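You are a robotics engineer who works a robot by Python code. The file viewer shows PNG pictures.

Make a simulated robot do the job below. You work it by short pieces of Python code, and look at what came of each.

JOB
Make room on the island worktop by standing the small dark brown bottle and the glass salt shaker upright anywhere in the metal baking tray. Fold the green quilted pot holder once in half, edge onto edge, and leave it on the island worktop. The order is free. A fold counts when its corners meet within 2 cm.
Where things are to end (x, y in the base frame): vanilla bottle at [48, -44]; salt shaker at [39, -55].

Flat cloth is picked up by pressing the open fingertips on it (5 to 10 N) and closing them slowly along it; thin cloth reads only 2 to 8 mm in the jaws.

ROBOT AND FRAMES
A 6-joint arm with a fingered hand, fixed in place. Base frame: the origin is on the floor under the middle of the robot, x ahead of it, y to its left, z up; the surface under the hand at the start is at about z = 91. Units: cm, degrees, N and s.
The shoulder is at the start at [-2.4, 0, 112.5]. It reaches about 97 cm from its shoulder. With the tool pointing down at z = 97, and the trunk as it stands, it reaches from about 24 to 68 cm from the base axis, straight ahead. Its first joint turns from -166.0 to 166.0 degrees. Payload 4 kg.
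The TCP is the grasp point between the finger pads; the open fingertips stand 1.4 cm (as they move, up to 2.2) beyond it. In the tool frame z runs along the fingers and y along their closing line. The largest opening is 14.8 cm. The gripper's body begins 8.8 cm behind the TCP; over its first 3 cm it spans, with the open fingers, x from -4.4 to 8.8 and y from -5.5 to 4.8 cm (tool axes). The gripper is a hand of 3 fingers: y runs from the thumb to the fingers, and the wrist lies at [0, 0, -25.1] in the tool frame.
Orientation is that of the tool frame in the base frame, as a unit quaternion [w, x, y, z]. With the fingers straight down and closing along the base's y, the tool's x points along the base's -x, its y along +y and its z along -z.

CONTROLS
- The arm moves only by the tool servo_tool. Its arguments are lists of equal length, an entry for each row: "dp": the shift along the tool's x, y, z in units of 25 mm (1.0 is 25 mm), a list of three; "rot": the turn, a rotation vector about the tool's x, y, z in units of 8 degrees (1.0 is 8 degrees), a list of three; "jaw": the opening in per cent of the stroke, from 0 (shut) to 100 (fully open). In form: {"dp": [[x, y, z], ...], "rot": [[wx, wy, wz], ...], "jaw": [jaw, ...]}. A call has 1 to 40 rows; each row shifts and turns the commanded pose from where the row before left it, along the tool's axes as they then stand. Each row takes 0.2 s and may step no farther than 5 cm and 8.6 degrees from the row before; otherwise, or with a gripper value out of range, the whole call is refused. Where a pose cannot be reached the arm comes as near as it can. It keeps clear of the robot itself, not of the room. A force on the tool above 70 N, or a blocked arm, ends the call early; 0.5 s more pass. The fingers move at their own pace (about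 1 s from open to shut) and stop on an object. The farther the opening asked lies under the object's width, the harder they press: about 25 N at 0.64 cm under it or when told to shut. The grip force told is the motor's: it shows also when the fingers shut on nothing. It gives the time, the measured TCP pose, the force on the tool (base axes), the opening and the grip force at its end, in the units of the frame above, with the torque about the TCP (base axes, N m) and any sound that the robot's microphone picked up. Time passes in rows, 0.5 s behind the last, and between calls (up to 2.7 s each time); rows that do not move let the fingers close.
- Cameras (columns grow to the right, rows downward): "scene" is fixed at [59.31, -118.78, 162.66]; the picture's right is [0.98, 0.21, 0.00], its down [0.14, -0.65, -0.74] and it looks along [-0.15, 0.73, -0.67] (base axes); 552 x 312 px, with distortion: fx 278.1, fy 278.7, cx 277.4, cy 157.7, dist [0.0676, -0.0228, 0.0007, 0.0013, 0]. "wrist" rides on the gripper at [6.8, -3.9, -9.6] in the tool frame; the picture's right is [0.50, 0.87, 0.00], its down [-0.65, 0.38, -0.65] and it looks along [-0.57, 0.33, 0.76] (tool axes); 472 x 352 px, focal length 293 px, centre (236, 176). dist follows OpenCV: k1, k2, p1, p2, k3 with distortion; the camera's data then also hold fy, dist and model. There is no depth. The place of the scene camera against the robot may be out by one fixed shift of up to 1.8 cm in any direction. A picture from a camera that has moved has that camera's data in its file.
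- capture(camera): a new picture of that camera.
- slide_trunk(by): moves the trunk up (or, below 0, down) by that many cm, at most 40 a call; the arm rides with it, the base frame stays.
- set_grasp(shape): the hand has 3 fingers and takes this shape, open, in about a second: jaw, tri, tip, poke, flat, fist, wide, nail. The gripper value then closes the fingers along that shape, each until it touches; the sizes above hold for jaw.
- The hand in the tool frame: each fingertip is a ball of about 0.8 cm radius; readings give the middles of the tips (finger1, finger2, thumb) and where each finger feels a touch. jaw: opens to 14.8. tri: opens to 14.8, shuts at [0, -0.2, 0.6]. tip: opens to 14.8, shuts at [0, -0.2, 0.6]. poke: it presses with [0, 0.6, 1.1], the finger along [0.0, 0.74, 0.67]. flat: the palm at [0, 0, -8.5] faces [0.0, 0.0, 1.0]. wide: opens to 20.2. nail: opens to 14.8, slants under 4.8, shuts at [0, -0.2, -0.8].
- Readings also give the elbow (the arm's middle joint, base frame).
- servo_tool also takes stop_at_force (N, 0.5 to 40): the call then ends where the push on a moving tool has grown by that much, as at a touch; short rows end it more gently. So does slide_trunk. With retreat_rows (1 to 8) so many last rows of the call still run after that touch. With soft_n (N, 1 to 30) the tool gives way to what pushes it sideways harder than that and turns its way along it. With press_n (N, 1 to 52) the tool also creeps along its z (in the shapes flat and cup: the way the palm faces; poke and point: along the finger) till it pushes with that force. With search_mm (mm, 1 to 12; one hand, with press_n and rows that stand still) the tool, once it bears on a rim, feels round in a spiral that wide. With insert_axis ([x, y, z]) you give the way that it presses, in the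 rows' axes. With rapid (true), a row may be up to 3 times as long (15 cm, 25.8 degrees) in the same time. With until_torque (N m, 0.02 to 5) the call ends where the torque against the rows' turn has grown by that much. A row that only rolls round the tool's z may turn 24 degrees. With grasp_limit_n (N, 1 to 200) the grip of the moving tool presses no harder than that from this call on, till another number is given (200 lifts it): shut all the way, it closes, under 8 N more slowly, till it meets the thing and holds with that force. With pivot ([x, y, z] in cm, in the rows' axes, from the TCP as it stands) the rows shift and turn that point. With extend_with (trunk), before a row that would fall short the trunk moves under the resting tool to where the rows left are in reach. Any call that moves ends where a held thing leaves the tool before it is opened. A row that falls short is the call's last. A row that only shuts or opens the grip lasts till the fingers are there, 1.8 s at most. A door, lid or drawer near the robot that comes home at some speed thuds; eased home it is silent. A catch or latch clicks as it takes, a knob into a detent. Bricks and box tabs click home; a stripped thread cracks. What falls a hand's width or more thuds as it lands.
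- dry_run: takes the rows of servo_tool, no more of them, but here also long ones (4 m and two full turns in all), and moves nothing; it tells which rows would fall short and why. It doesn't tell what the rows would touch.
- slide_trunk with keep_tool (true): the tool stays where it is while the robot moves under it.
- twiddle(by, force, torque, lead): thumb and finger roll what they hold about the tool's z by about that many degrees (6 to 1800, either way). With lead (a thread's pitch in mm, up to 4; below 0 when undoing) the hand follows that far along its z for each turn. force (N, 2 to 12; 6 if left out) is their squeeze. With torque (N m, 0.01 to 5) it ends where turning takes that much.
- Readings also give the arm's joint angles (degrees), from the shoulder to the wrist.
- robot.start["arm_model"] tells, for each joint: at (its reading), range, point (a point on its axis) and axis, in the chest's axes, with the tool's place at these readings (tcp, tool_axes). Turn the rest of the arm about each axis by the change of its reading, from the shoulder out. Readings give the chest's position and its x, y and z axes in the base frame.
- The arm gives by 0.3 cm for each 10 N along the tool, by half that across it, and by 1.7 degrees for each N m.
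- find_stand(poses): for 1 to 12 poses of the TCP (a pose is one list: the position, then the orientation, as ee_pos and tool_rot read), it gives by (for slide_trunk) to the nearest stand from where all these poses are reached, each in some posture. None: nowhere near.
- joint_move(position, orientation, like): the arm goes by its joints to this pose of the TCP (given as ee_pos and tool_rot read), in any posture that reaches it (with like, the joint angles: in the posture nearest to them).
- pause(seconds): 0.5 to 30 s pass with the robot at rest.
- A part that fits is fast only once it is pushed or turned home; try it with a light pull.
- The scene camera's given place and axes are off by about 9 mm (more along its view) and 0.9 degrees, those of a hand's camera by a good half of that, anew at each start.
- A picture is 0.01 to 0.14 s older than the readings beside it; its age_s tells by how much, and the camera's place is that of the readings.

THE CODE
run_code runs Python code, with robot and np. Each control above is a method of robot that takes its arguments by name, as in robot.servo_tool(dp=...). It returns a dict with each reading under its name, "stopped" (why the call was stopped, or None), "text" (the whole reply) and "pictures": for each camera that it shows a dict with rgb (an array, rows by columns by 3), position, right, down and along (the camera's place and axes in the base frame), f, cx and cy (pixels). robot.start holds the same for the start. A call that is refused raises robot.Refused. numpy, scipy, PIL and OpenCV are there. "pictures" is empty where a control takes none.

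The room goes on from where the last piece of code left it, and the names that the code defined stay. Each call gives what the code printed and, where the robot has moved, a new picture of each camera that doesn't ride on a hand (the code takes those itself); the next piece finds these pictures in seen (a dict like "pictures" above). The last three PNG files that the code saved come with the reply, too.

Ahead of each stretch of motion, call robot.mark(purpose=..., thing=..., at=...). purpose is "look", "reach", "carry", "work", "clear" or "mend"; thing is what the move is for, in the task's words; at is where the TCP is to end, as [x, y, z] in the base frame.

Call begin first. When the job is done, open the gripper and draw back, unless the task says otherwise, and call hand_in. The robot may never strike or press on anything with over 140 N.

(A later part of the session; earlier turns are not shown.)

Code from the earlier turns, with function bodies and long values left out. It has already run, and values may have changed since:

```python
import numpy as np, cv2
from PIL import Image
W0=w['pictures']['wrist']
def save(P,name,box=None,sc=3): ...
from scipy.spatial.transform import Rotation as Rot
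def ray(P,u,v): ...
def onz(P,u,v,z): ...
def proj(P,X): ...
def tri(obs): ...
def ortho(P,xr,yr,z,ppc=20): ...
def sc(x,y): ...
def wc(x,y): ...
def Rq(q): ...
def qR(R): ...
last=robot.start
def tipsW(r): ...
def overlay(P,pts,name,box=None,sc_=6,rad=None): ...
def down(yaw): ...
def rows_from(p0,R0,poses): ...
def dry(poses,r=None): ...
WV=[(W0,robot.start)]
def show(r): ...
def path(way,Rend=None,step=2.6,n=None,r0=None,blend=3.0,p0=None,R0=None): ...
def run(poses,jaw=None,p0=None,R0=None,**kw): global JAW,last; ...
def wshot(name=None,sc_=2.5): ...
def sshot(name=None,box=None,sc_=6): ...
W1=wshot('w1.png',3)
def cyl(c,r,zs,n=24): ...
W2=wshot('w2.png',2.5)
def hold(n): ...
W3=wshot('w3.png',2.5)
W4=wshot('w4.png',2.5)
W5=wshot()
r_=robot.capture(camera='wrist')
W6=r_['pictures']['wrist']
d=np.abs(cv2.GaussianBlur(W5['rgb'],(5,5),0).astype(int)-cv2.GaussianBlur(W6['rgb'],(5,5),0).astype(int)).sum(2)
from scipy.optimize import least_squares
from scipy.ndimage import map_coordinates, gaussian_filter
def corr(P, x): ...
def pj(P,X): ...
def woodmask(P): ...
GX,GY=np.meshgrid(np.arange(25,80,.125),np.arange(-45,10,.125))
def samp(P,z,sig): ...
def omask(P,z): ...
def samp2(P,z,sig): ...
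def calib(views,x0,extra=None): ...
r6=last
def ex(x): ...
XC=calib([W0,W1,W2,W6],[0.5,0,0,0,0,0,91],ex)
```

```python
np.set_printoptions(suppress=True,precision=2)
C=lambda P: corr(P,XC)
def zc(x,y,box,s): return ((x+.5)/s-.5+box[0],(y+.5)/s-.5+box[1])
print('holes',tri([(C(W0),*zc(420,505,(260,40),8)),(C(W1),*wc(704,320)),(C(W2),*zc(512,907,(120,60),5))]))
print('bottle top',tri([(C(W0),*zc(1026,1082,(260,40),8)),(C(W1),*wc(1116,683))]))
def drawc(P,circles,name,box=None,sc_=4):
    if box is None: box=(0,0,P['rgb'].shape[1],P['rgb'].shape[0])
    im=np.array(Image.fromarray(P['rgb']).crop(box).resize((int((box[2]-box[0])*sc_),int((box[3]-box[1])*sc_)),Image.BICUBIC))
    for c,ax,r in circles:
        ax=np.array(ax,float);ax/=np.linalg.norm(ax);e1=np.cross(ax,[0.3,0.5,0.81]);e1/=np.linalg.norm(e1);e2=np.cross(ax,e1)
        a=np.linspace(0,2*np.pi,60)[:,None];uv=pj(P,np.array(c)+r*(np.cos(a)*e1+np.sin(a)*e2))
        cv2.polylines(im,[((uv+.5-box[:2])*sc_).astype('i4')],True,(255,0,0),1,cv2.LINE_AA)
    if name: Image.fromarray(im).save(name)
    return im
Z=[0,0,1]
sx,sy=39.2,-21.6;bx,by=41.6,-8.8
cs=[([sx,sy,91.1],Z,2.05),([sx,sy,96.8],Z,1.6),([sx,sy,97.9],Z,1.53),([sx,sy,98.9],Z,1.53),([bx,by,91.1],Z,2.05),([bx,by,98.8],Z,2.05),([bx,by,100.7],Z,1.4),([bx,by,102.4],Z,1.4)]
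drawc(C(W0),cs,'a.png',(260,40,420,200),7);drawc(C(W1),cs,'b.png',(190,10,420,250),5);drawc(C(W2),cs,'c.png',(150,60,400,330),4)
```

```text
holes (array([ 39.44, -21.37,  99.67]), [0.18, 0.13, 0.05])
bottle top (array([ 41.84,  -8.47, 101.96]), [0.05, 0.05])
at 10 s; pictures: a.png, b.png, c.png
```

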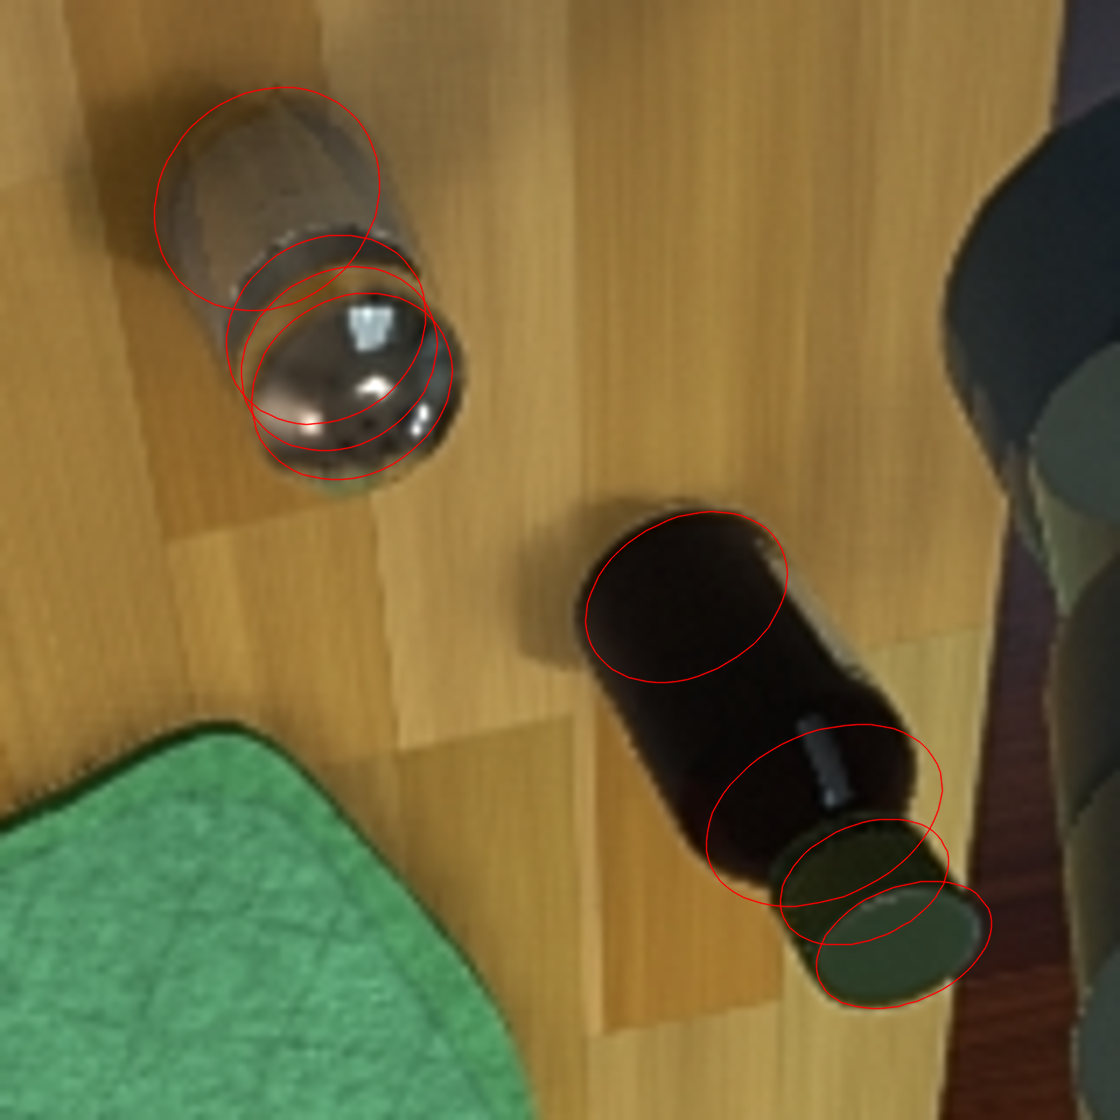

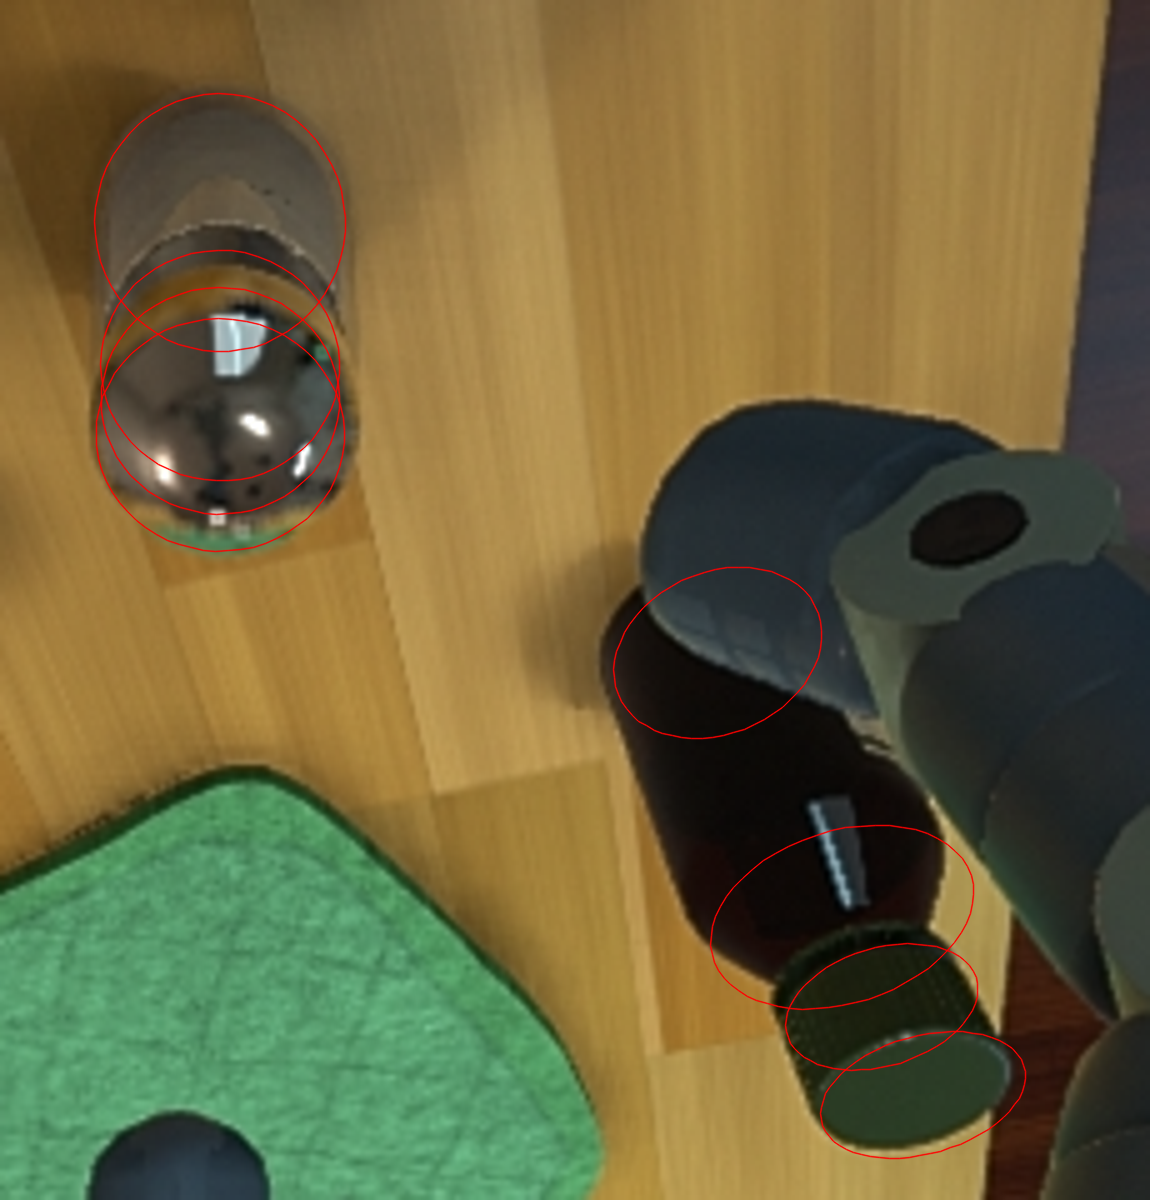

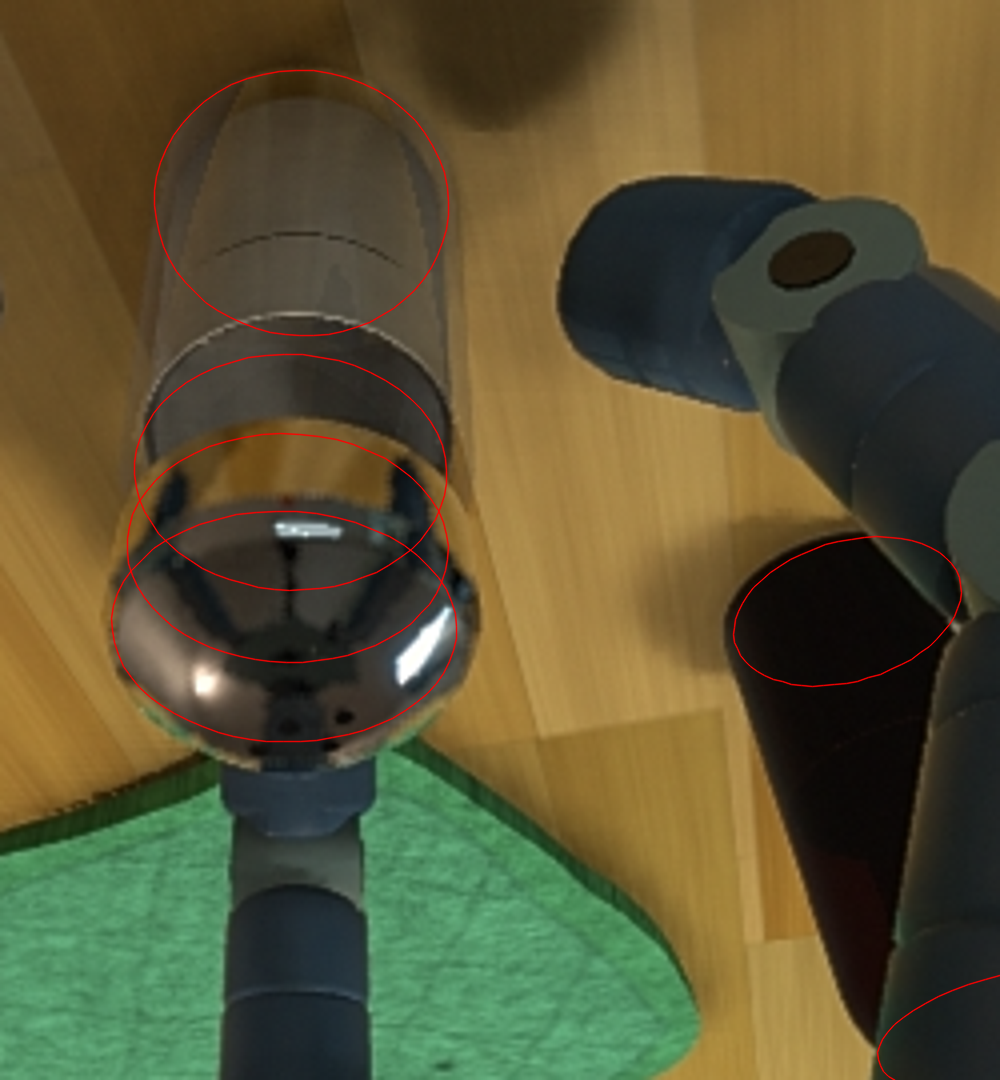

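```python
XC[1]+=-0.34;XC[2]+=-0.29
robot.mark(purpose="reach",thing="small dark brown bottle",at=[41.2,-9.2,97])
P_=path([[40.6,-18,109],[41.2,-9.2,109],[41.2,-9.2,105.5]],down(20),step=2.8,blend=3.5)
n=len(P_);run(P_,jaw=list(np.minimum(np.arange(1,n+1)*9,54)),grasp_limit_n=200)
W7=wshot();S7=sshot('s7.png',(240,50,330,140),10)
bx,by=41.2,-9.2
def bottle(bx,by,z0=90.9): return [([bx,by,z0+.2],Z,2.1),([bx,by,z0+7.1],Z,2.1),([bx,by,z0+9.5],Z,1.35),([bx,by,z0+11.3],Z,1.35)]
_=drawc(C(W7),bottle(bx,by),'w7.png',None,3)
```

```text
{'stopped': None, 'time_s': 13.0, 'ee_pos': [41.2, -9.15, 105.48], 'tool_rot': [-0.002, -0.173, 0.985, -0.003], 'ft_force': [-0.3, 0.1, 0.6], 'torque': [0.0, -0.02, -0.01], 'finger_gap': 7.97, 'grasp_force': 0.0, 'fingertips': [[4.21, 2.41, 0.65], [-4.16, 2.35, 0.64], [0.07, -4.77, 0.58]]}
{"joints allow a turn about the tool's z of": [290.0, -40.0]}
at 13 s; pictures: scene, s7.png, w7.png
```

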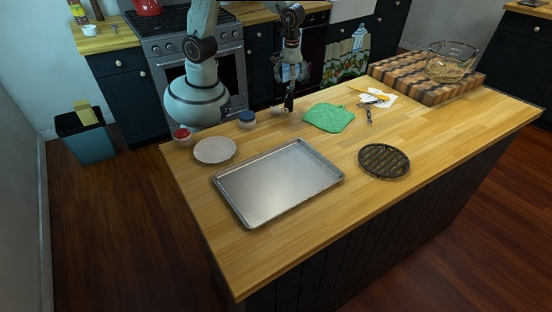

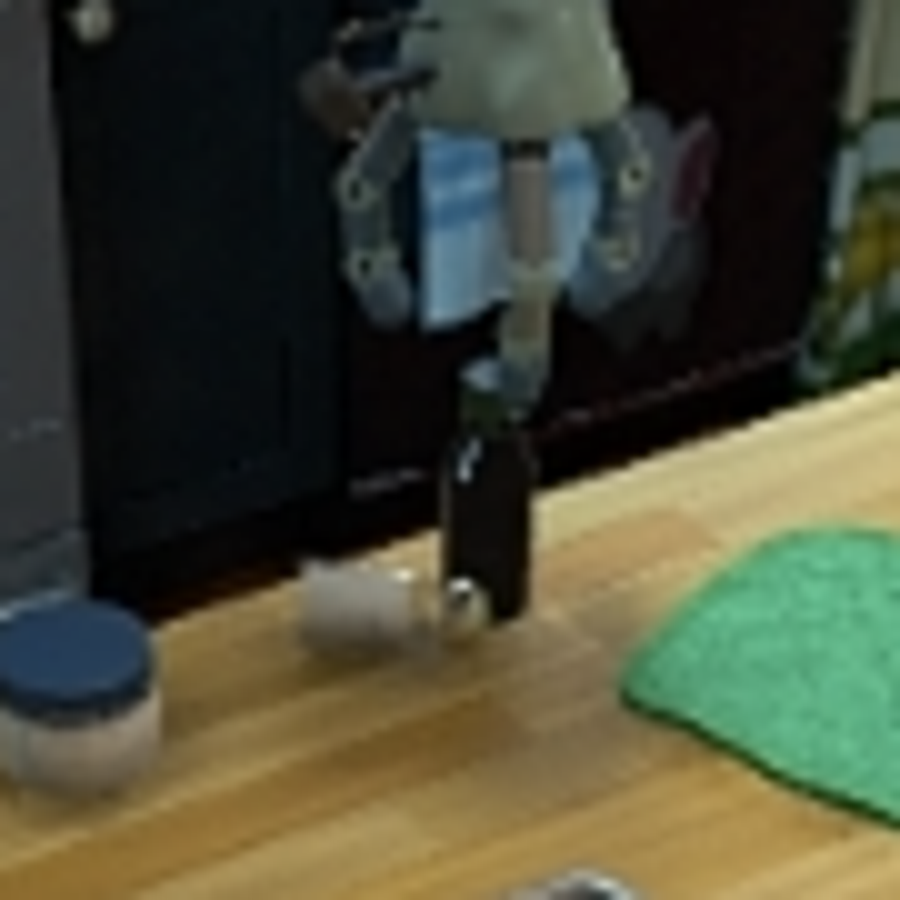

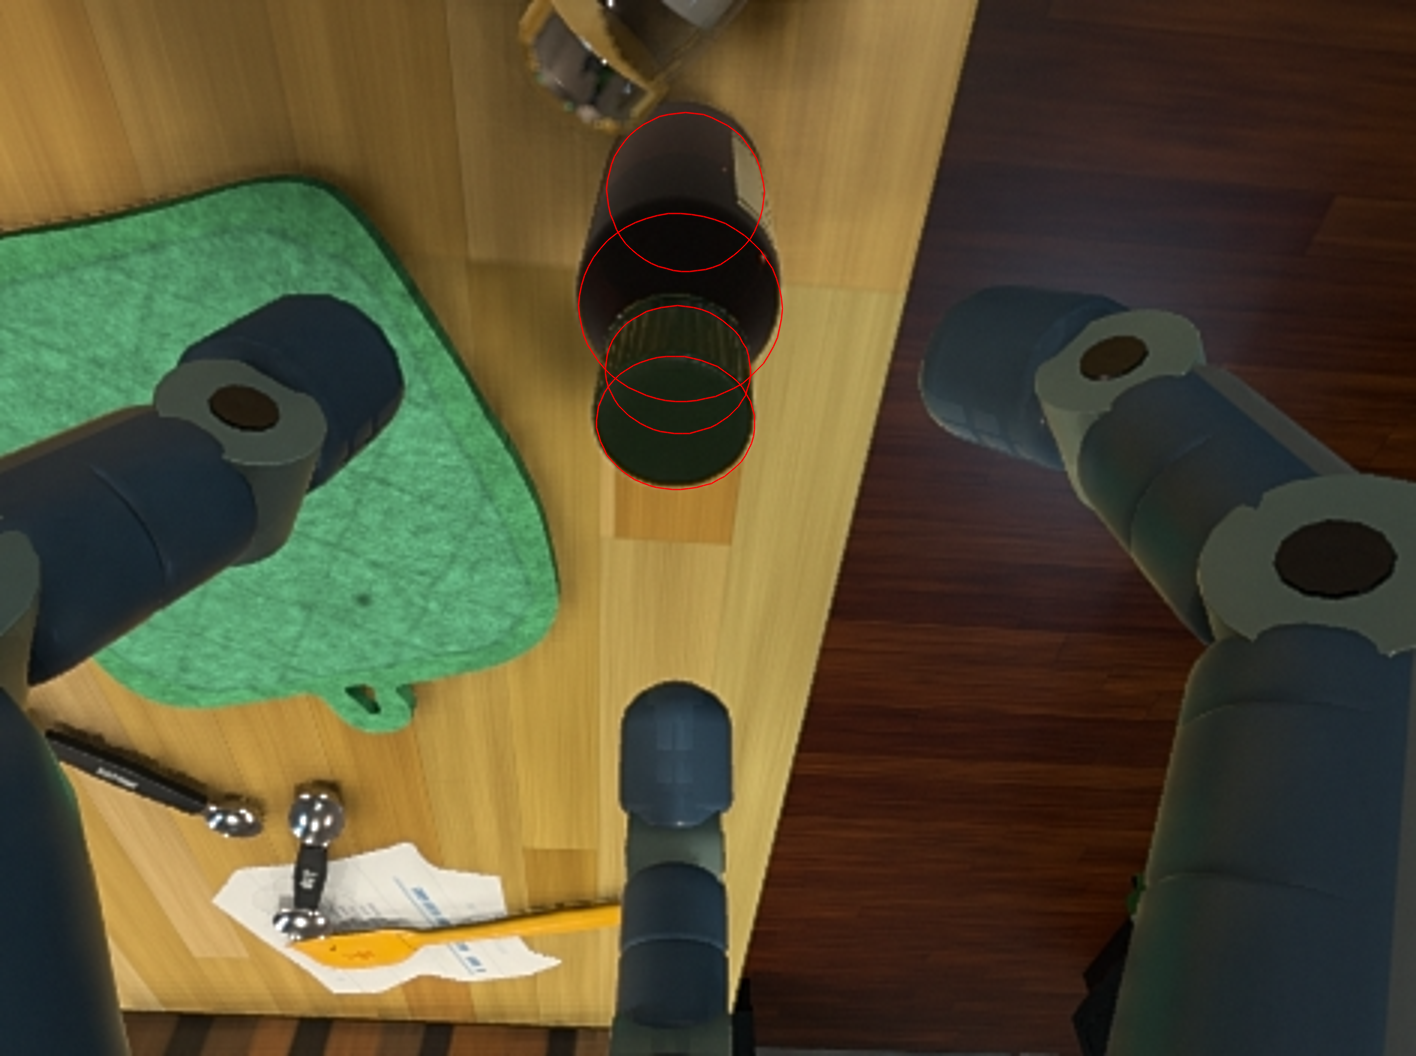

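```python
robot.mark(purpose="reach",thing="small dark brown bottle",at=[41.1,-9.35,97])
P_=path([[41.1,-9.35,97.0]],down(20),n=7)
P_=P_+[P_[-1]]*6
r=run(P_,jaw=[53,52,50,48,46,45,44,40,35,30,25,20,15])
print(r['text'])
W8=wshot('w8.png',2.5)
```

```text
{'stopped': None, 'time_s': 16.6, 'ee_pos': [41.07, -9.37, 96.89], 'tool_rot': [0.002, -0.175, 0.985, 0.0], 'ft_force': [0.3, 0.1, -0.4], 'torque': [-0.03, 0.01, -0.01], 'finger_gap': 4.46, 'grasp_force': 25.7, 'fingertips': [[2.14, 1.34, 0.43], [-2.15, 1.3, 0.4], [-0.06, -2.7, 0.4]]}
{'mean force': [-0.32, 0.2, 0.16], 'touch': [[1.8, 0.87, 0.42], [-1.75, 0.98, 0.35], [0.03, -2.2, 0.52]], "joints allow a turn about the tool's z of": [290.0, -40.0]}
time_s: 16.6
ee_pos: [41.07, -9.37, 96.89]
tool_rot: [0.002, -0.175, 0.985, 0.0]
ft_force: [0.3, 0.1, -0.4]
mean force: [-0.32, 0.2, 0.16]
torque: [-0.03, 0.01, -0.01]
finger_gap: 4.46
grasp_force: 25.7
shape: jaw
fingertips: [[2.14, 1.34, 0.43], [-2.15, 1.3, 0.4], [-0.06, -2.7, 0.4]]
touch: [[1.8, 0.87, 0.42], [-1.75, 0.98, 0.35], [0.03, -2.2, 0.52]]
joint angles: [12.6, 16.3, 0.0, 114.6, 2.7, 41.5, -124.7]
elbow: [15.7, -3.02, 145.45]
joints allow a turn about the tool's z of: [290.0, -40.0]
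trunk travel left (down, up): [-27.5, 4.2]
chest position: [-5.36, 0.08, 113.04]
chest axes: [[0.9912, 0.0, -0.1323], [0.0, 1.0, 0.0], [0.1323, 0.0, 0.9912]]
at 17 s; pictures: scene, w8.png
```

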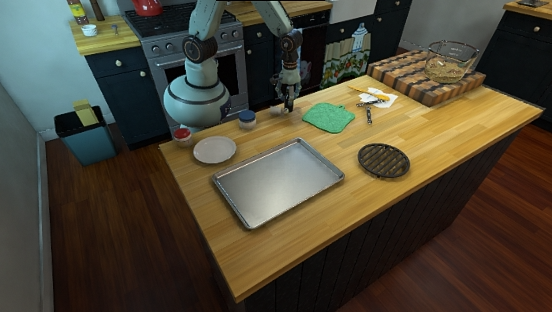

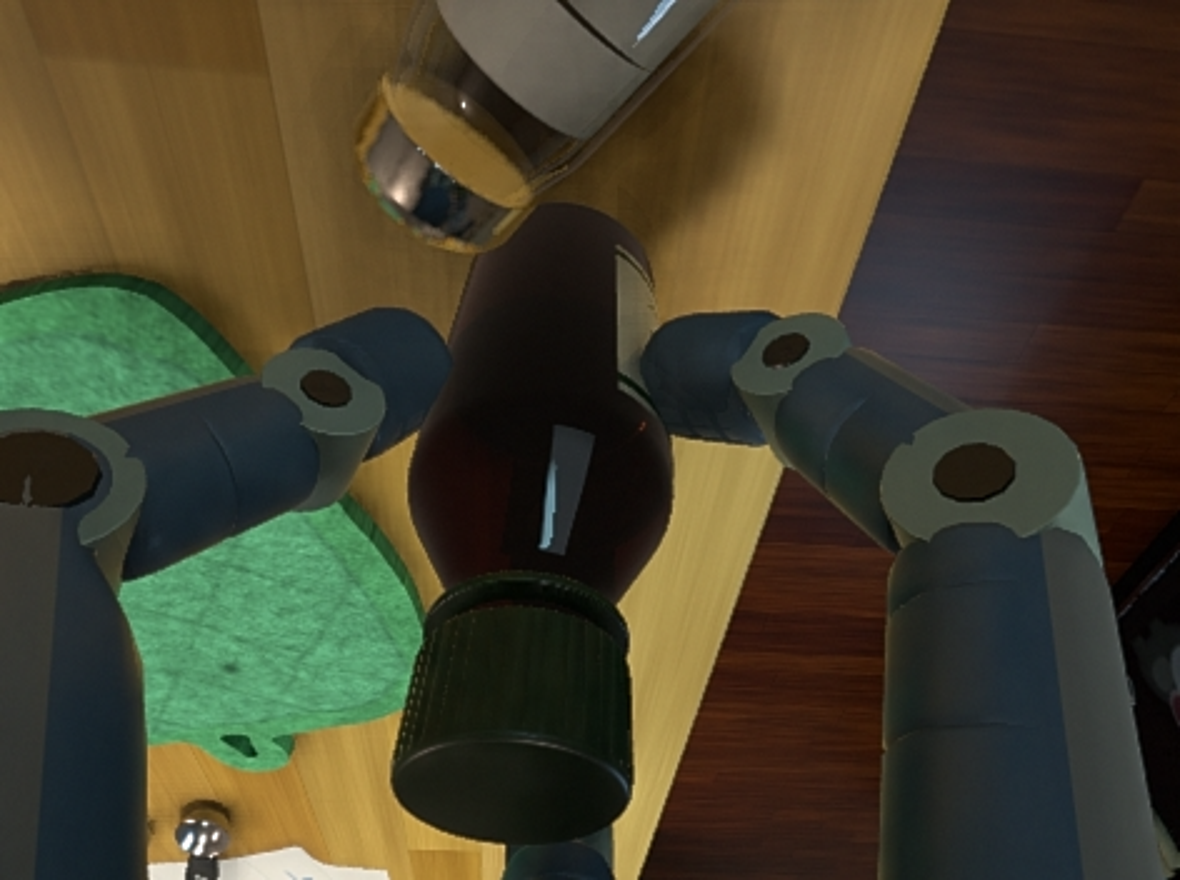

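```python
robot.mark(purpose="carry",thing="small dark brown bottle",at=[48,-44,97.2])
p=np.array(last['ee_pos']);R=Rq(last['tool_rot'])
r=run([(p+[0,0,z],R) for z in (0.15,0.35,0.6,0.8,0.8,0.8,0.8)])
W9=wshot('w9.png',2.5)
save(np.concatenate([W8['rgb'][60:350,130:300],W9['rgb'][60:350,130:300]],1),'cmp.png',None,4)
```

```text
{'stopped': None, 'time_s': 18.3, 'ee_pos': [41.07, -9.28, 97.71], 'tool_rot': [0.002, -0.175, 0.985, 0.0], 'ft_force': [0.0, 0.0, -1.5], 'torque': [-0.02, 0.01, 0.03], 'finger_gap': 4.48, 'grasp_force': 24.7, 'fingertips': [[2.14, 1.34, 0.43], [-2.15, 1.3, 0.4], [-0.04, -2.81, 0.38]]}
{'mean force': [-0.03, 0.19, -1.53], 'touch': [[1.81, 0.96, 0.43], [-1.87, 0.91, 0.31], [0.05, -2.33, 0.38]], "joints allow a turn about the tool's z of": [290.0, -40.0]}
at 18 s; pictures: scene, w9.png, cmp.png
```

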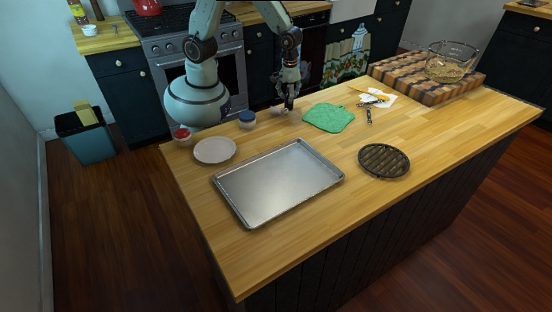

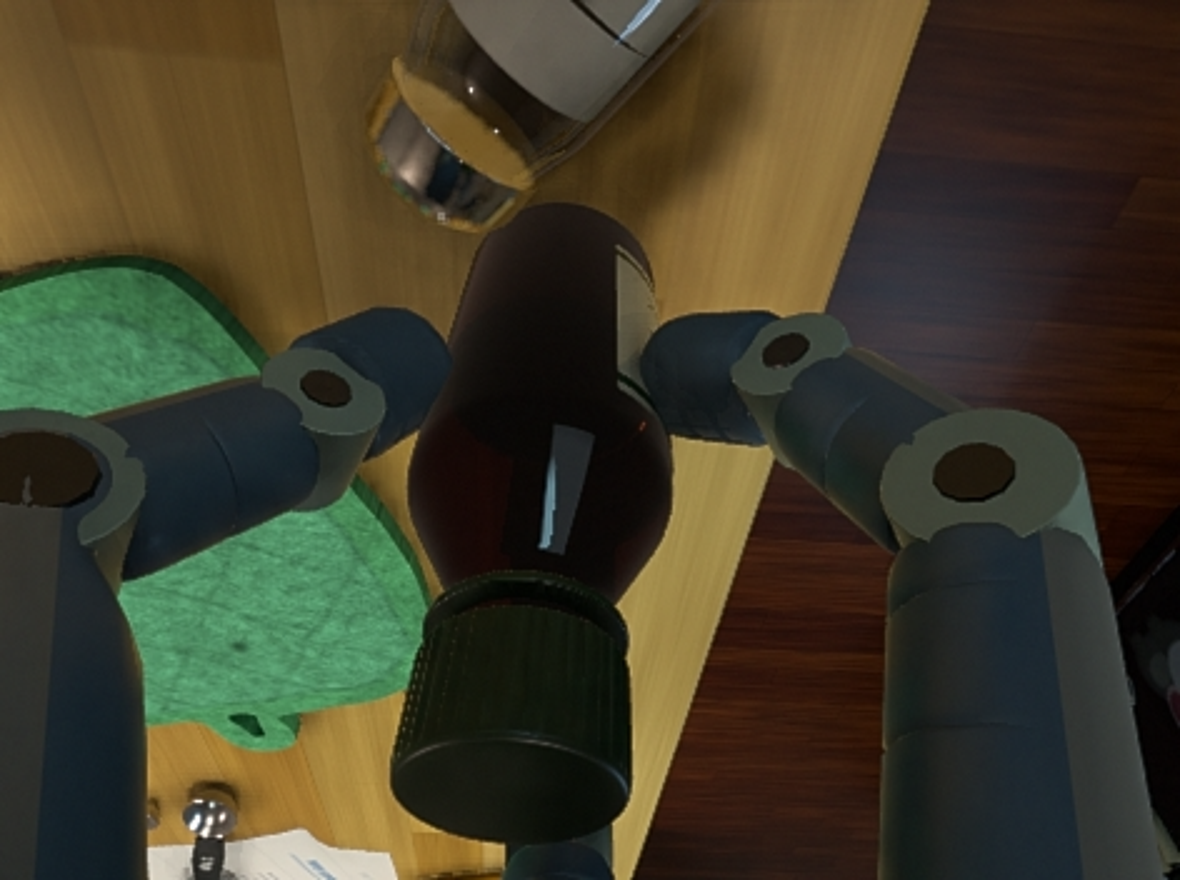

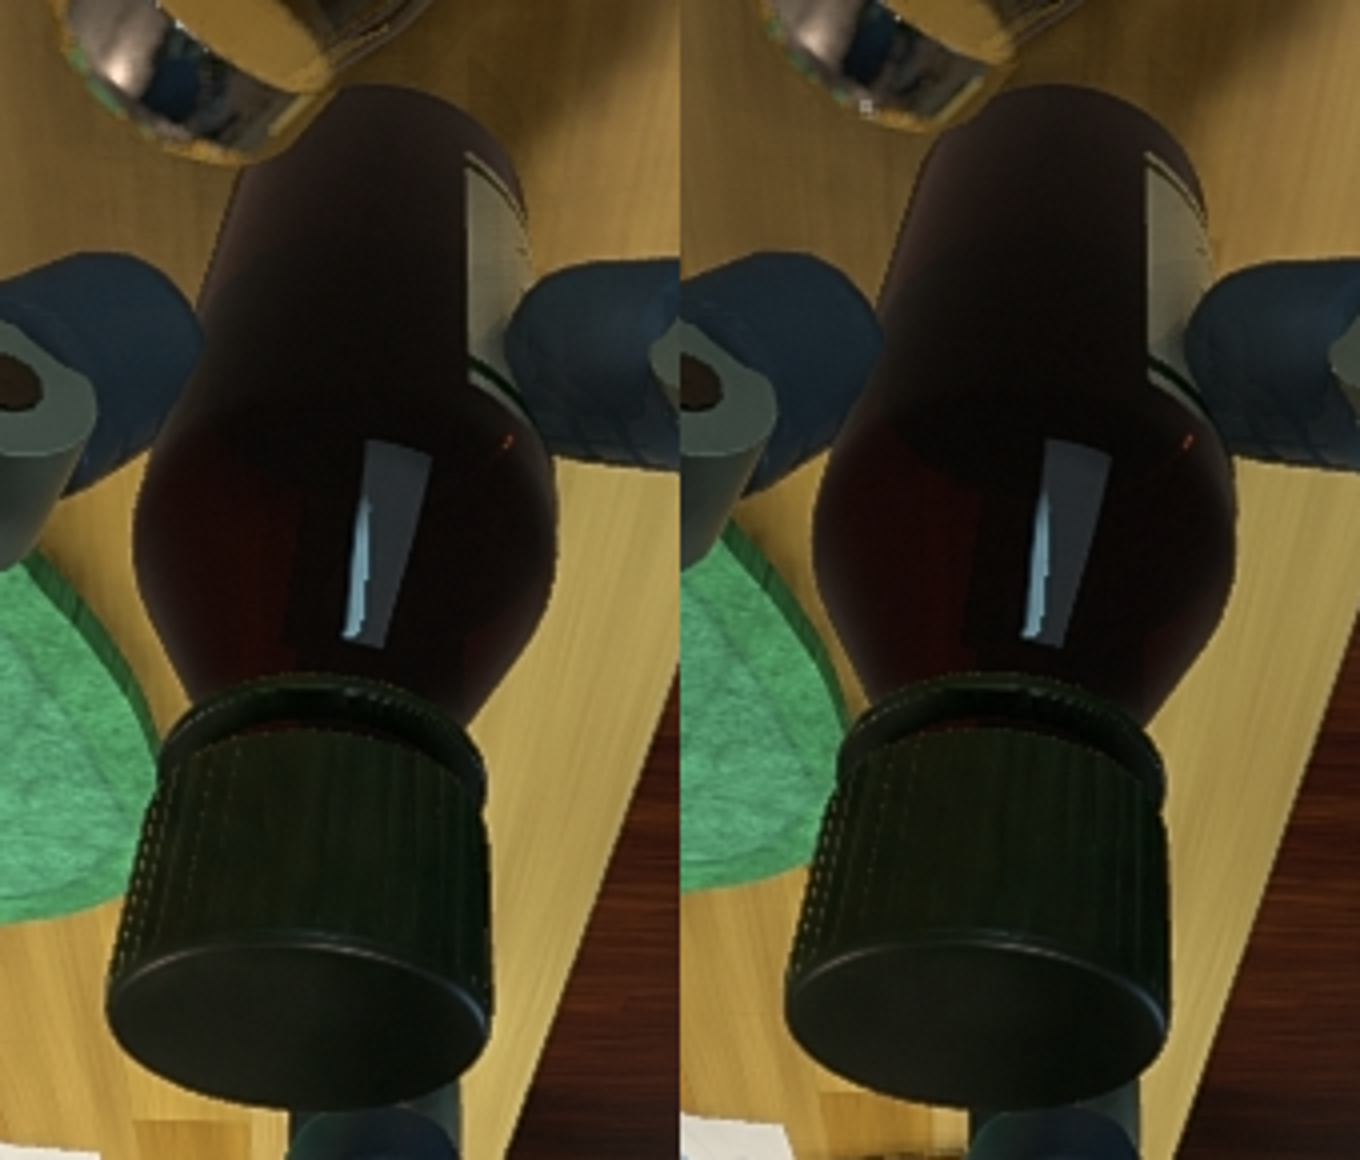

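```python
robot.mark(purpose="carry",thing="small dark brown bottle",at=[48,-44,97.1])
r=run(path([[41.3,-9.2,104.0],[48.05,-43.85,103.5],[48.05,-43.85,98.2]],down(-25),step=2.3,blend=2.8))
W10=wshot('w10.png',2.5);S10=sshot('s10.png',(220,70,360,220),6)
```

```text
{'stopped': None, 'time_s': 24.0, 'ee_pos': [48.06, -43.87, 98.22], 'tool_rot': [-0.001, 0.217, 0.976, 0.003], 'ft_force': [0.2, -0.7, -0.9], 'torque': [0.03, 0.01, -0.02], 'finger_gap': 4.43, 'grasp_force': 25.2, 'fingertips': [[1.99, 1.17, 0.33], [-2.16, 1.23, 0.37], [-0.04, -2.81, 0.38]]}
{'touch': [[1.72, 0.82, 0.29], [-1.94, 0.8, 0.4], [-0.13, -2.4, 0.42]], "joints allow a turn about the tool's z of": [280.0, -60.0]}
at 24 s; pictures: scene, w10.png, s10.png
```

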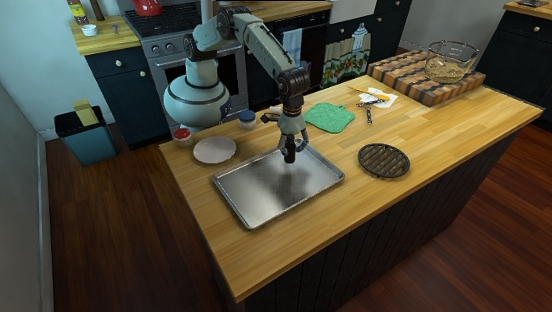

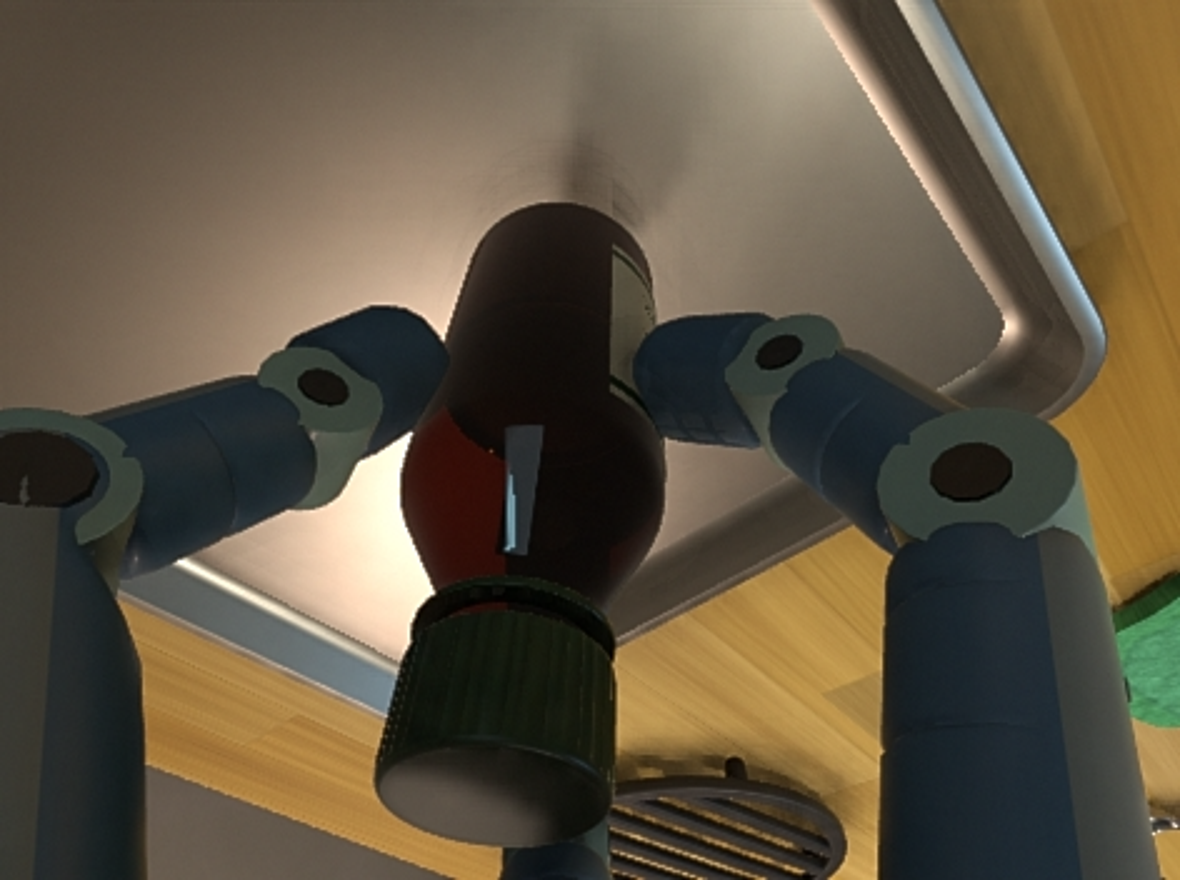

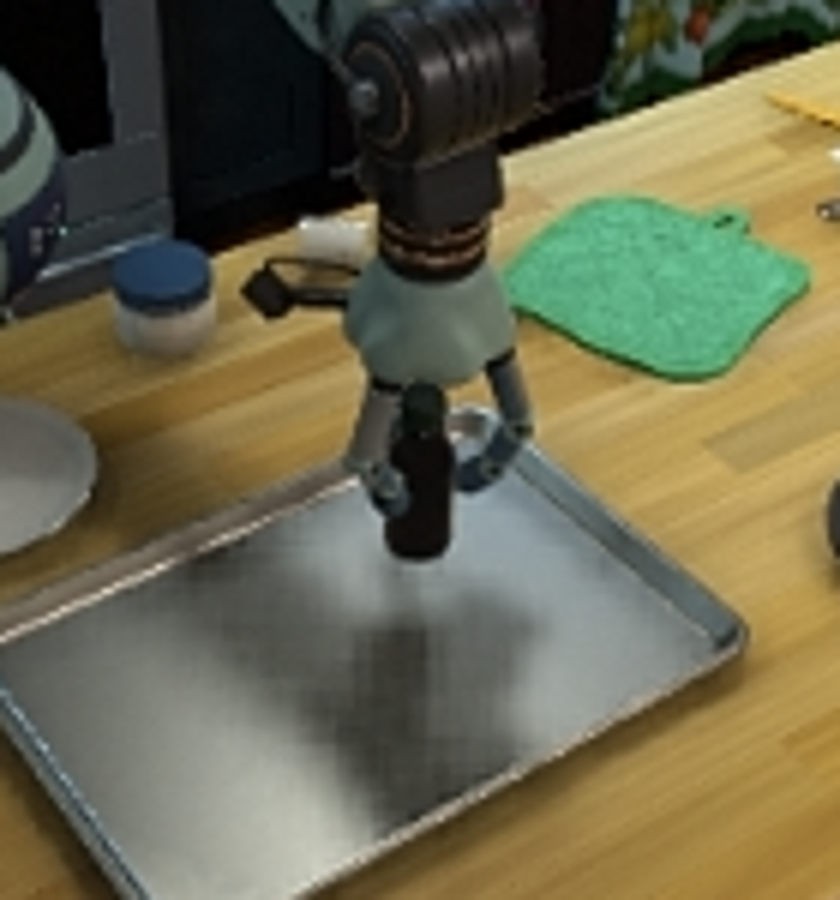

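```python
p=np.array(last['ee_pos']);R=Rq(last['tool_rot'])
r=run([(p-[0,0,z],R) for z in np.r_[0.3,0.6,np.arange(0.8,2.0,0.15)]],stop_at_force=4)
W11=wshot('w11.png',2.5)
```

```text
{'stopped': "stopped in row 6: the force on the tool changed by as much as was asked; the commanded pose now lies on the row's line, as far along as the tool got", 'time_s': 25.7, 'ee_pos': [48.06, -43.96, 97.27], 'tool_rot': [0.0, 0.217, 0.976, 0.002], 'ft_force': [-0.6, -0.8, 0.8], 'torque': [-0.02, 0.03, -0.03], 'finger_gap': 4.44, 'grasp_force': 24.9, 'fingertips': [[2.15, 1.26, 0.31], [-2.16, 1.23, 0.37], [-0.04, -2.81, 0.38]]}
{'touch': [[1.66, 0.7, 0.34], [-1.77, 0.79, 0.4], [-0.09, -2.35, 0.39]], "joints allow a turn about the tool's z of": [280.0, -60.0], 'stopped in row 6': "the force on the tool changed by as much as was asked; the commanded pose now lies on the row's line, as far along as the tool got"}
at 26 s; pictures: scene, w11.png
```

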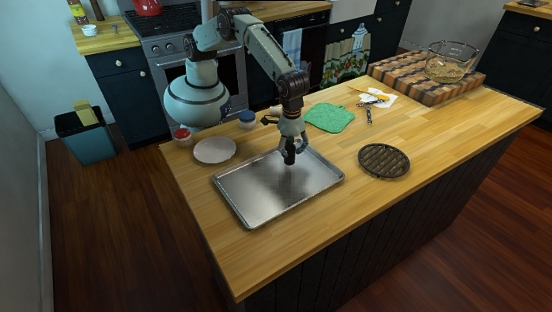

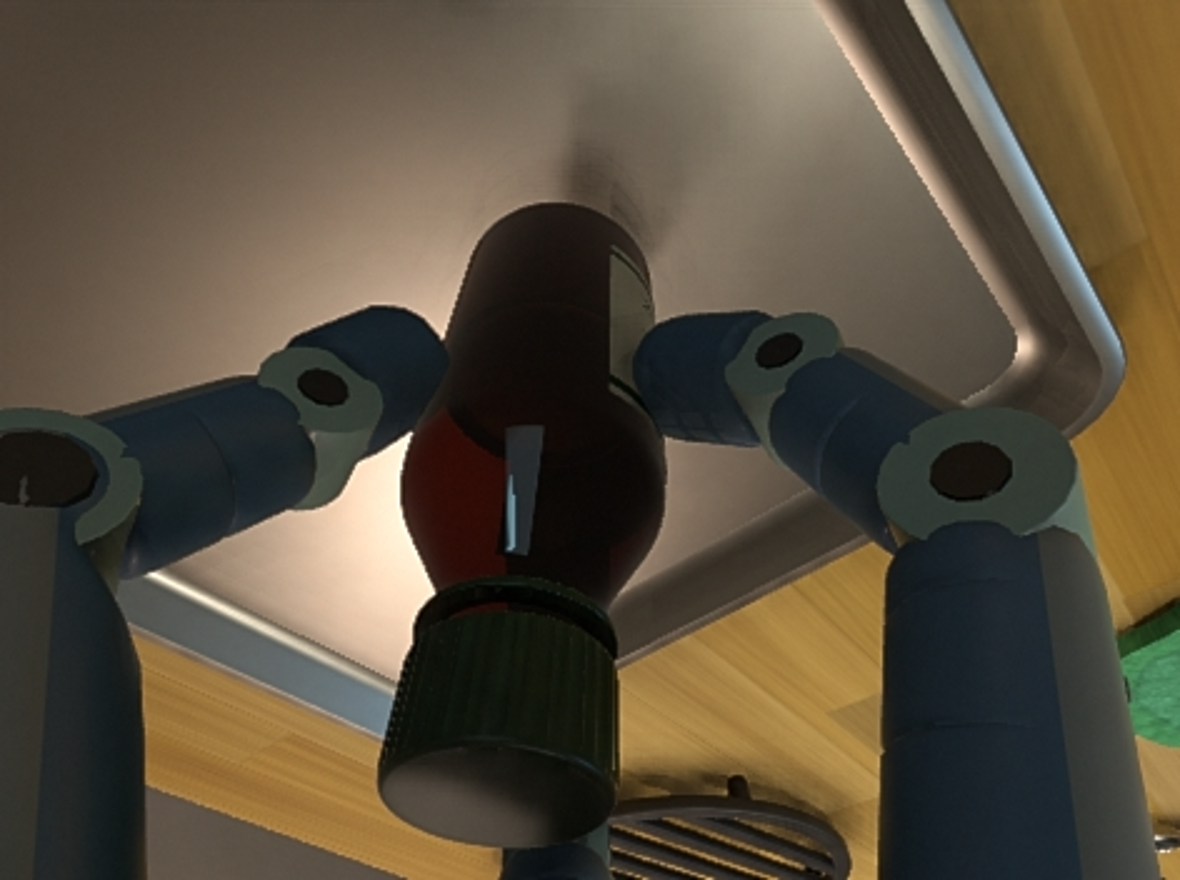

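```python
def rec(P):
    for Q,r in WV:
        if Q is P: return r
def toolray(P,r,u,v):
    o,d=ray(C(P),u,v);R=Rq(r['tool_rot']);return R.inv().apply(o-np.array(r['ee_pos'])),R.inv().apply(d)
er=np.array([np.cos(np.pi/6),np.sin(np.pi/6),0]);en=np.array([np.sin(np.pi/6),-np.cos(np.pi/6),0])
for P,s,pts in [(W1,3,[(1151,347),(1362,560)]),(W7,3,[(1113,357),(1335,559)]),(W2,2.5,[(882,312),(1074,464)]),(W8,2.5,[(786,349),(974,472)])]:
    r=rec(P);out=[]
    for hw,(x,y) in zip((1.0,1.1),pts):
        o,d=toolray(P,r,*zc(x,y,(0,0),s));X=o+d*(hw-o@en)/(d@en);out.append((round(X@er,2),round(X[2],2)))
    print('tip r',round(np.hypot(*r['fingertips'][0][:2]),2),out)
# finger2 widths in W7
for nm,(x1,x2,y) in {'distal':(621,732,760),'mid':(622,728,920)}.items(): print(nm,(x2-x1)/3/292.7*15)
Image.fromarray(np.concatenate([ortho(C(W9),(30,48),(-21,-7),92.7,45),ortho(C(W6),(30,48),(-21,-7),92.7,45)],1)).save('o1.png')
XS=np.zeros(6)
save(S7,'s7.png',(260,95,305,125),25)
```

```text
tip r 5.17 [(np.float64(6.29), np.float64(-1.4)), (np.float64(6.48), np.float64(-4.78))]
tip r 4.85 [(np.float64(6.0), np.float64(-1.31)), (np.float64(6.39), np.float64(-4.69))]
tip r 4.08 [(np.float64(5.51), np.float64(-1.37)), (np.float64(6.2), np.float64(-4.72))]
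tip r 2.52 [(np.float64(4.29), np.float64(-1.51)), (np.float64(5.46), np.float64(-4.59))]
distal 1.8961393918688076
mid 1.8107277075503931
at 26 s; pictures: o1.png, s7.png
```

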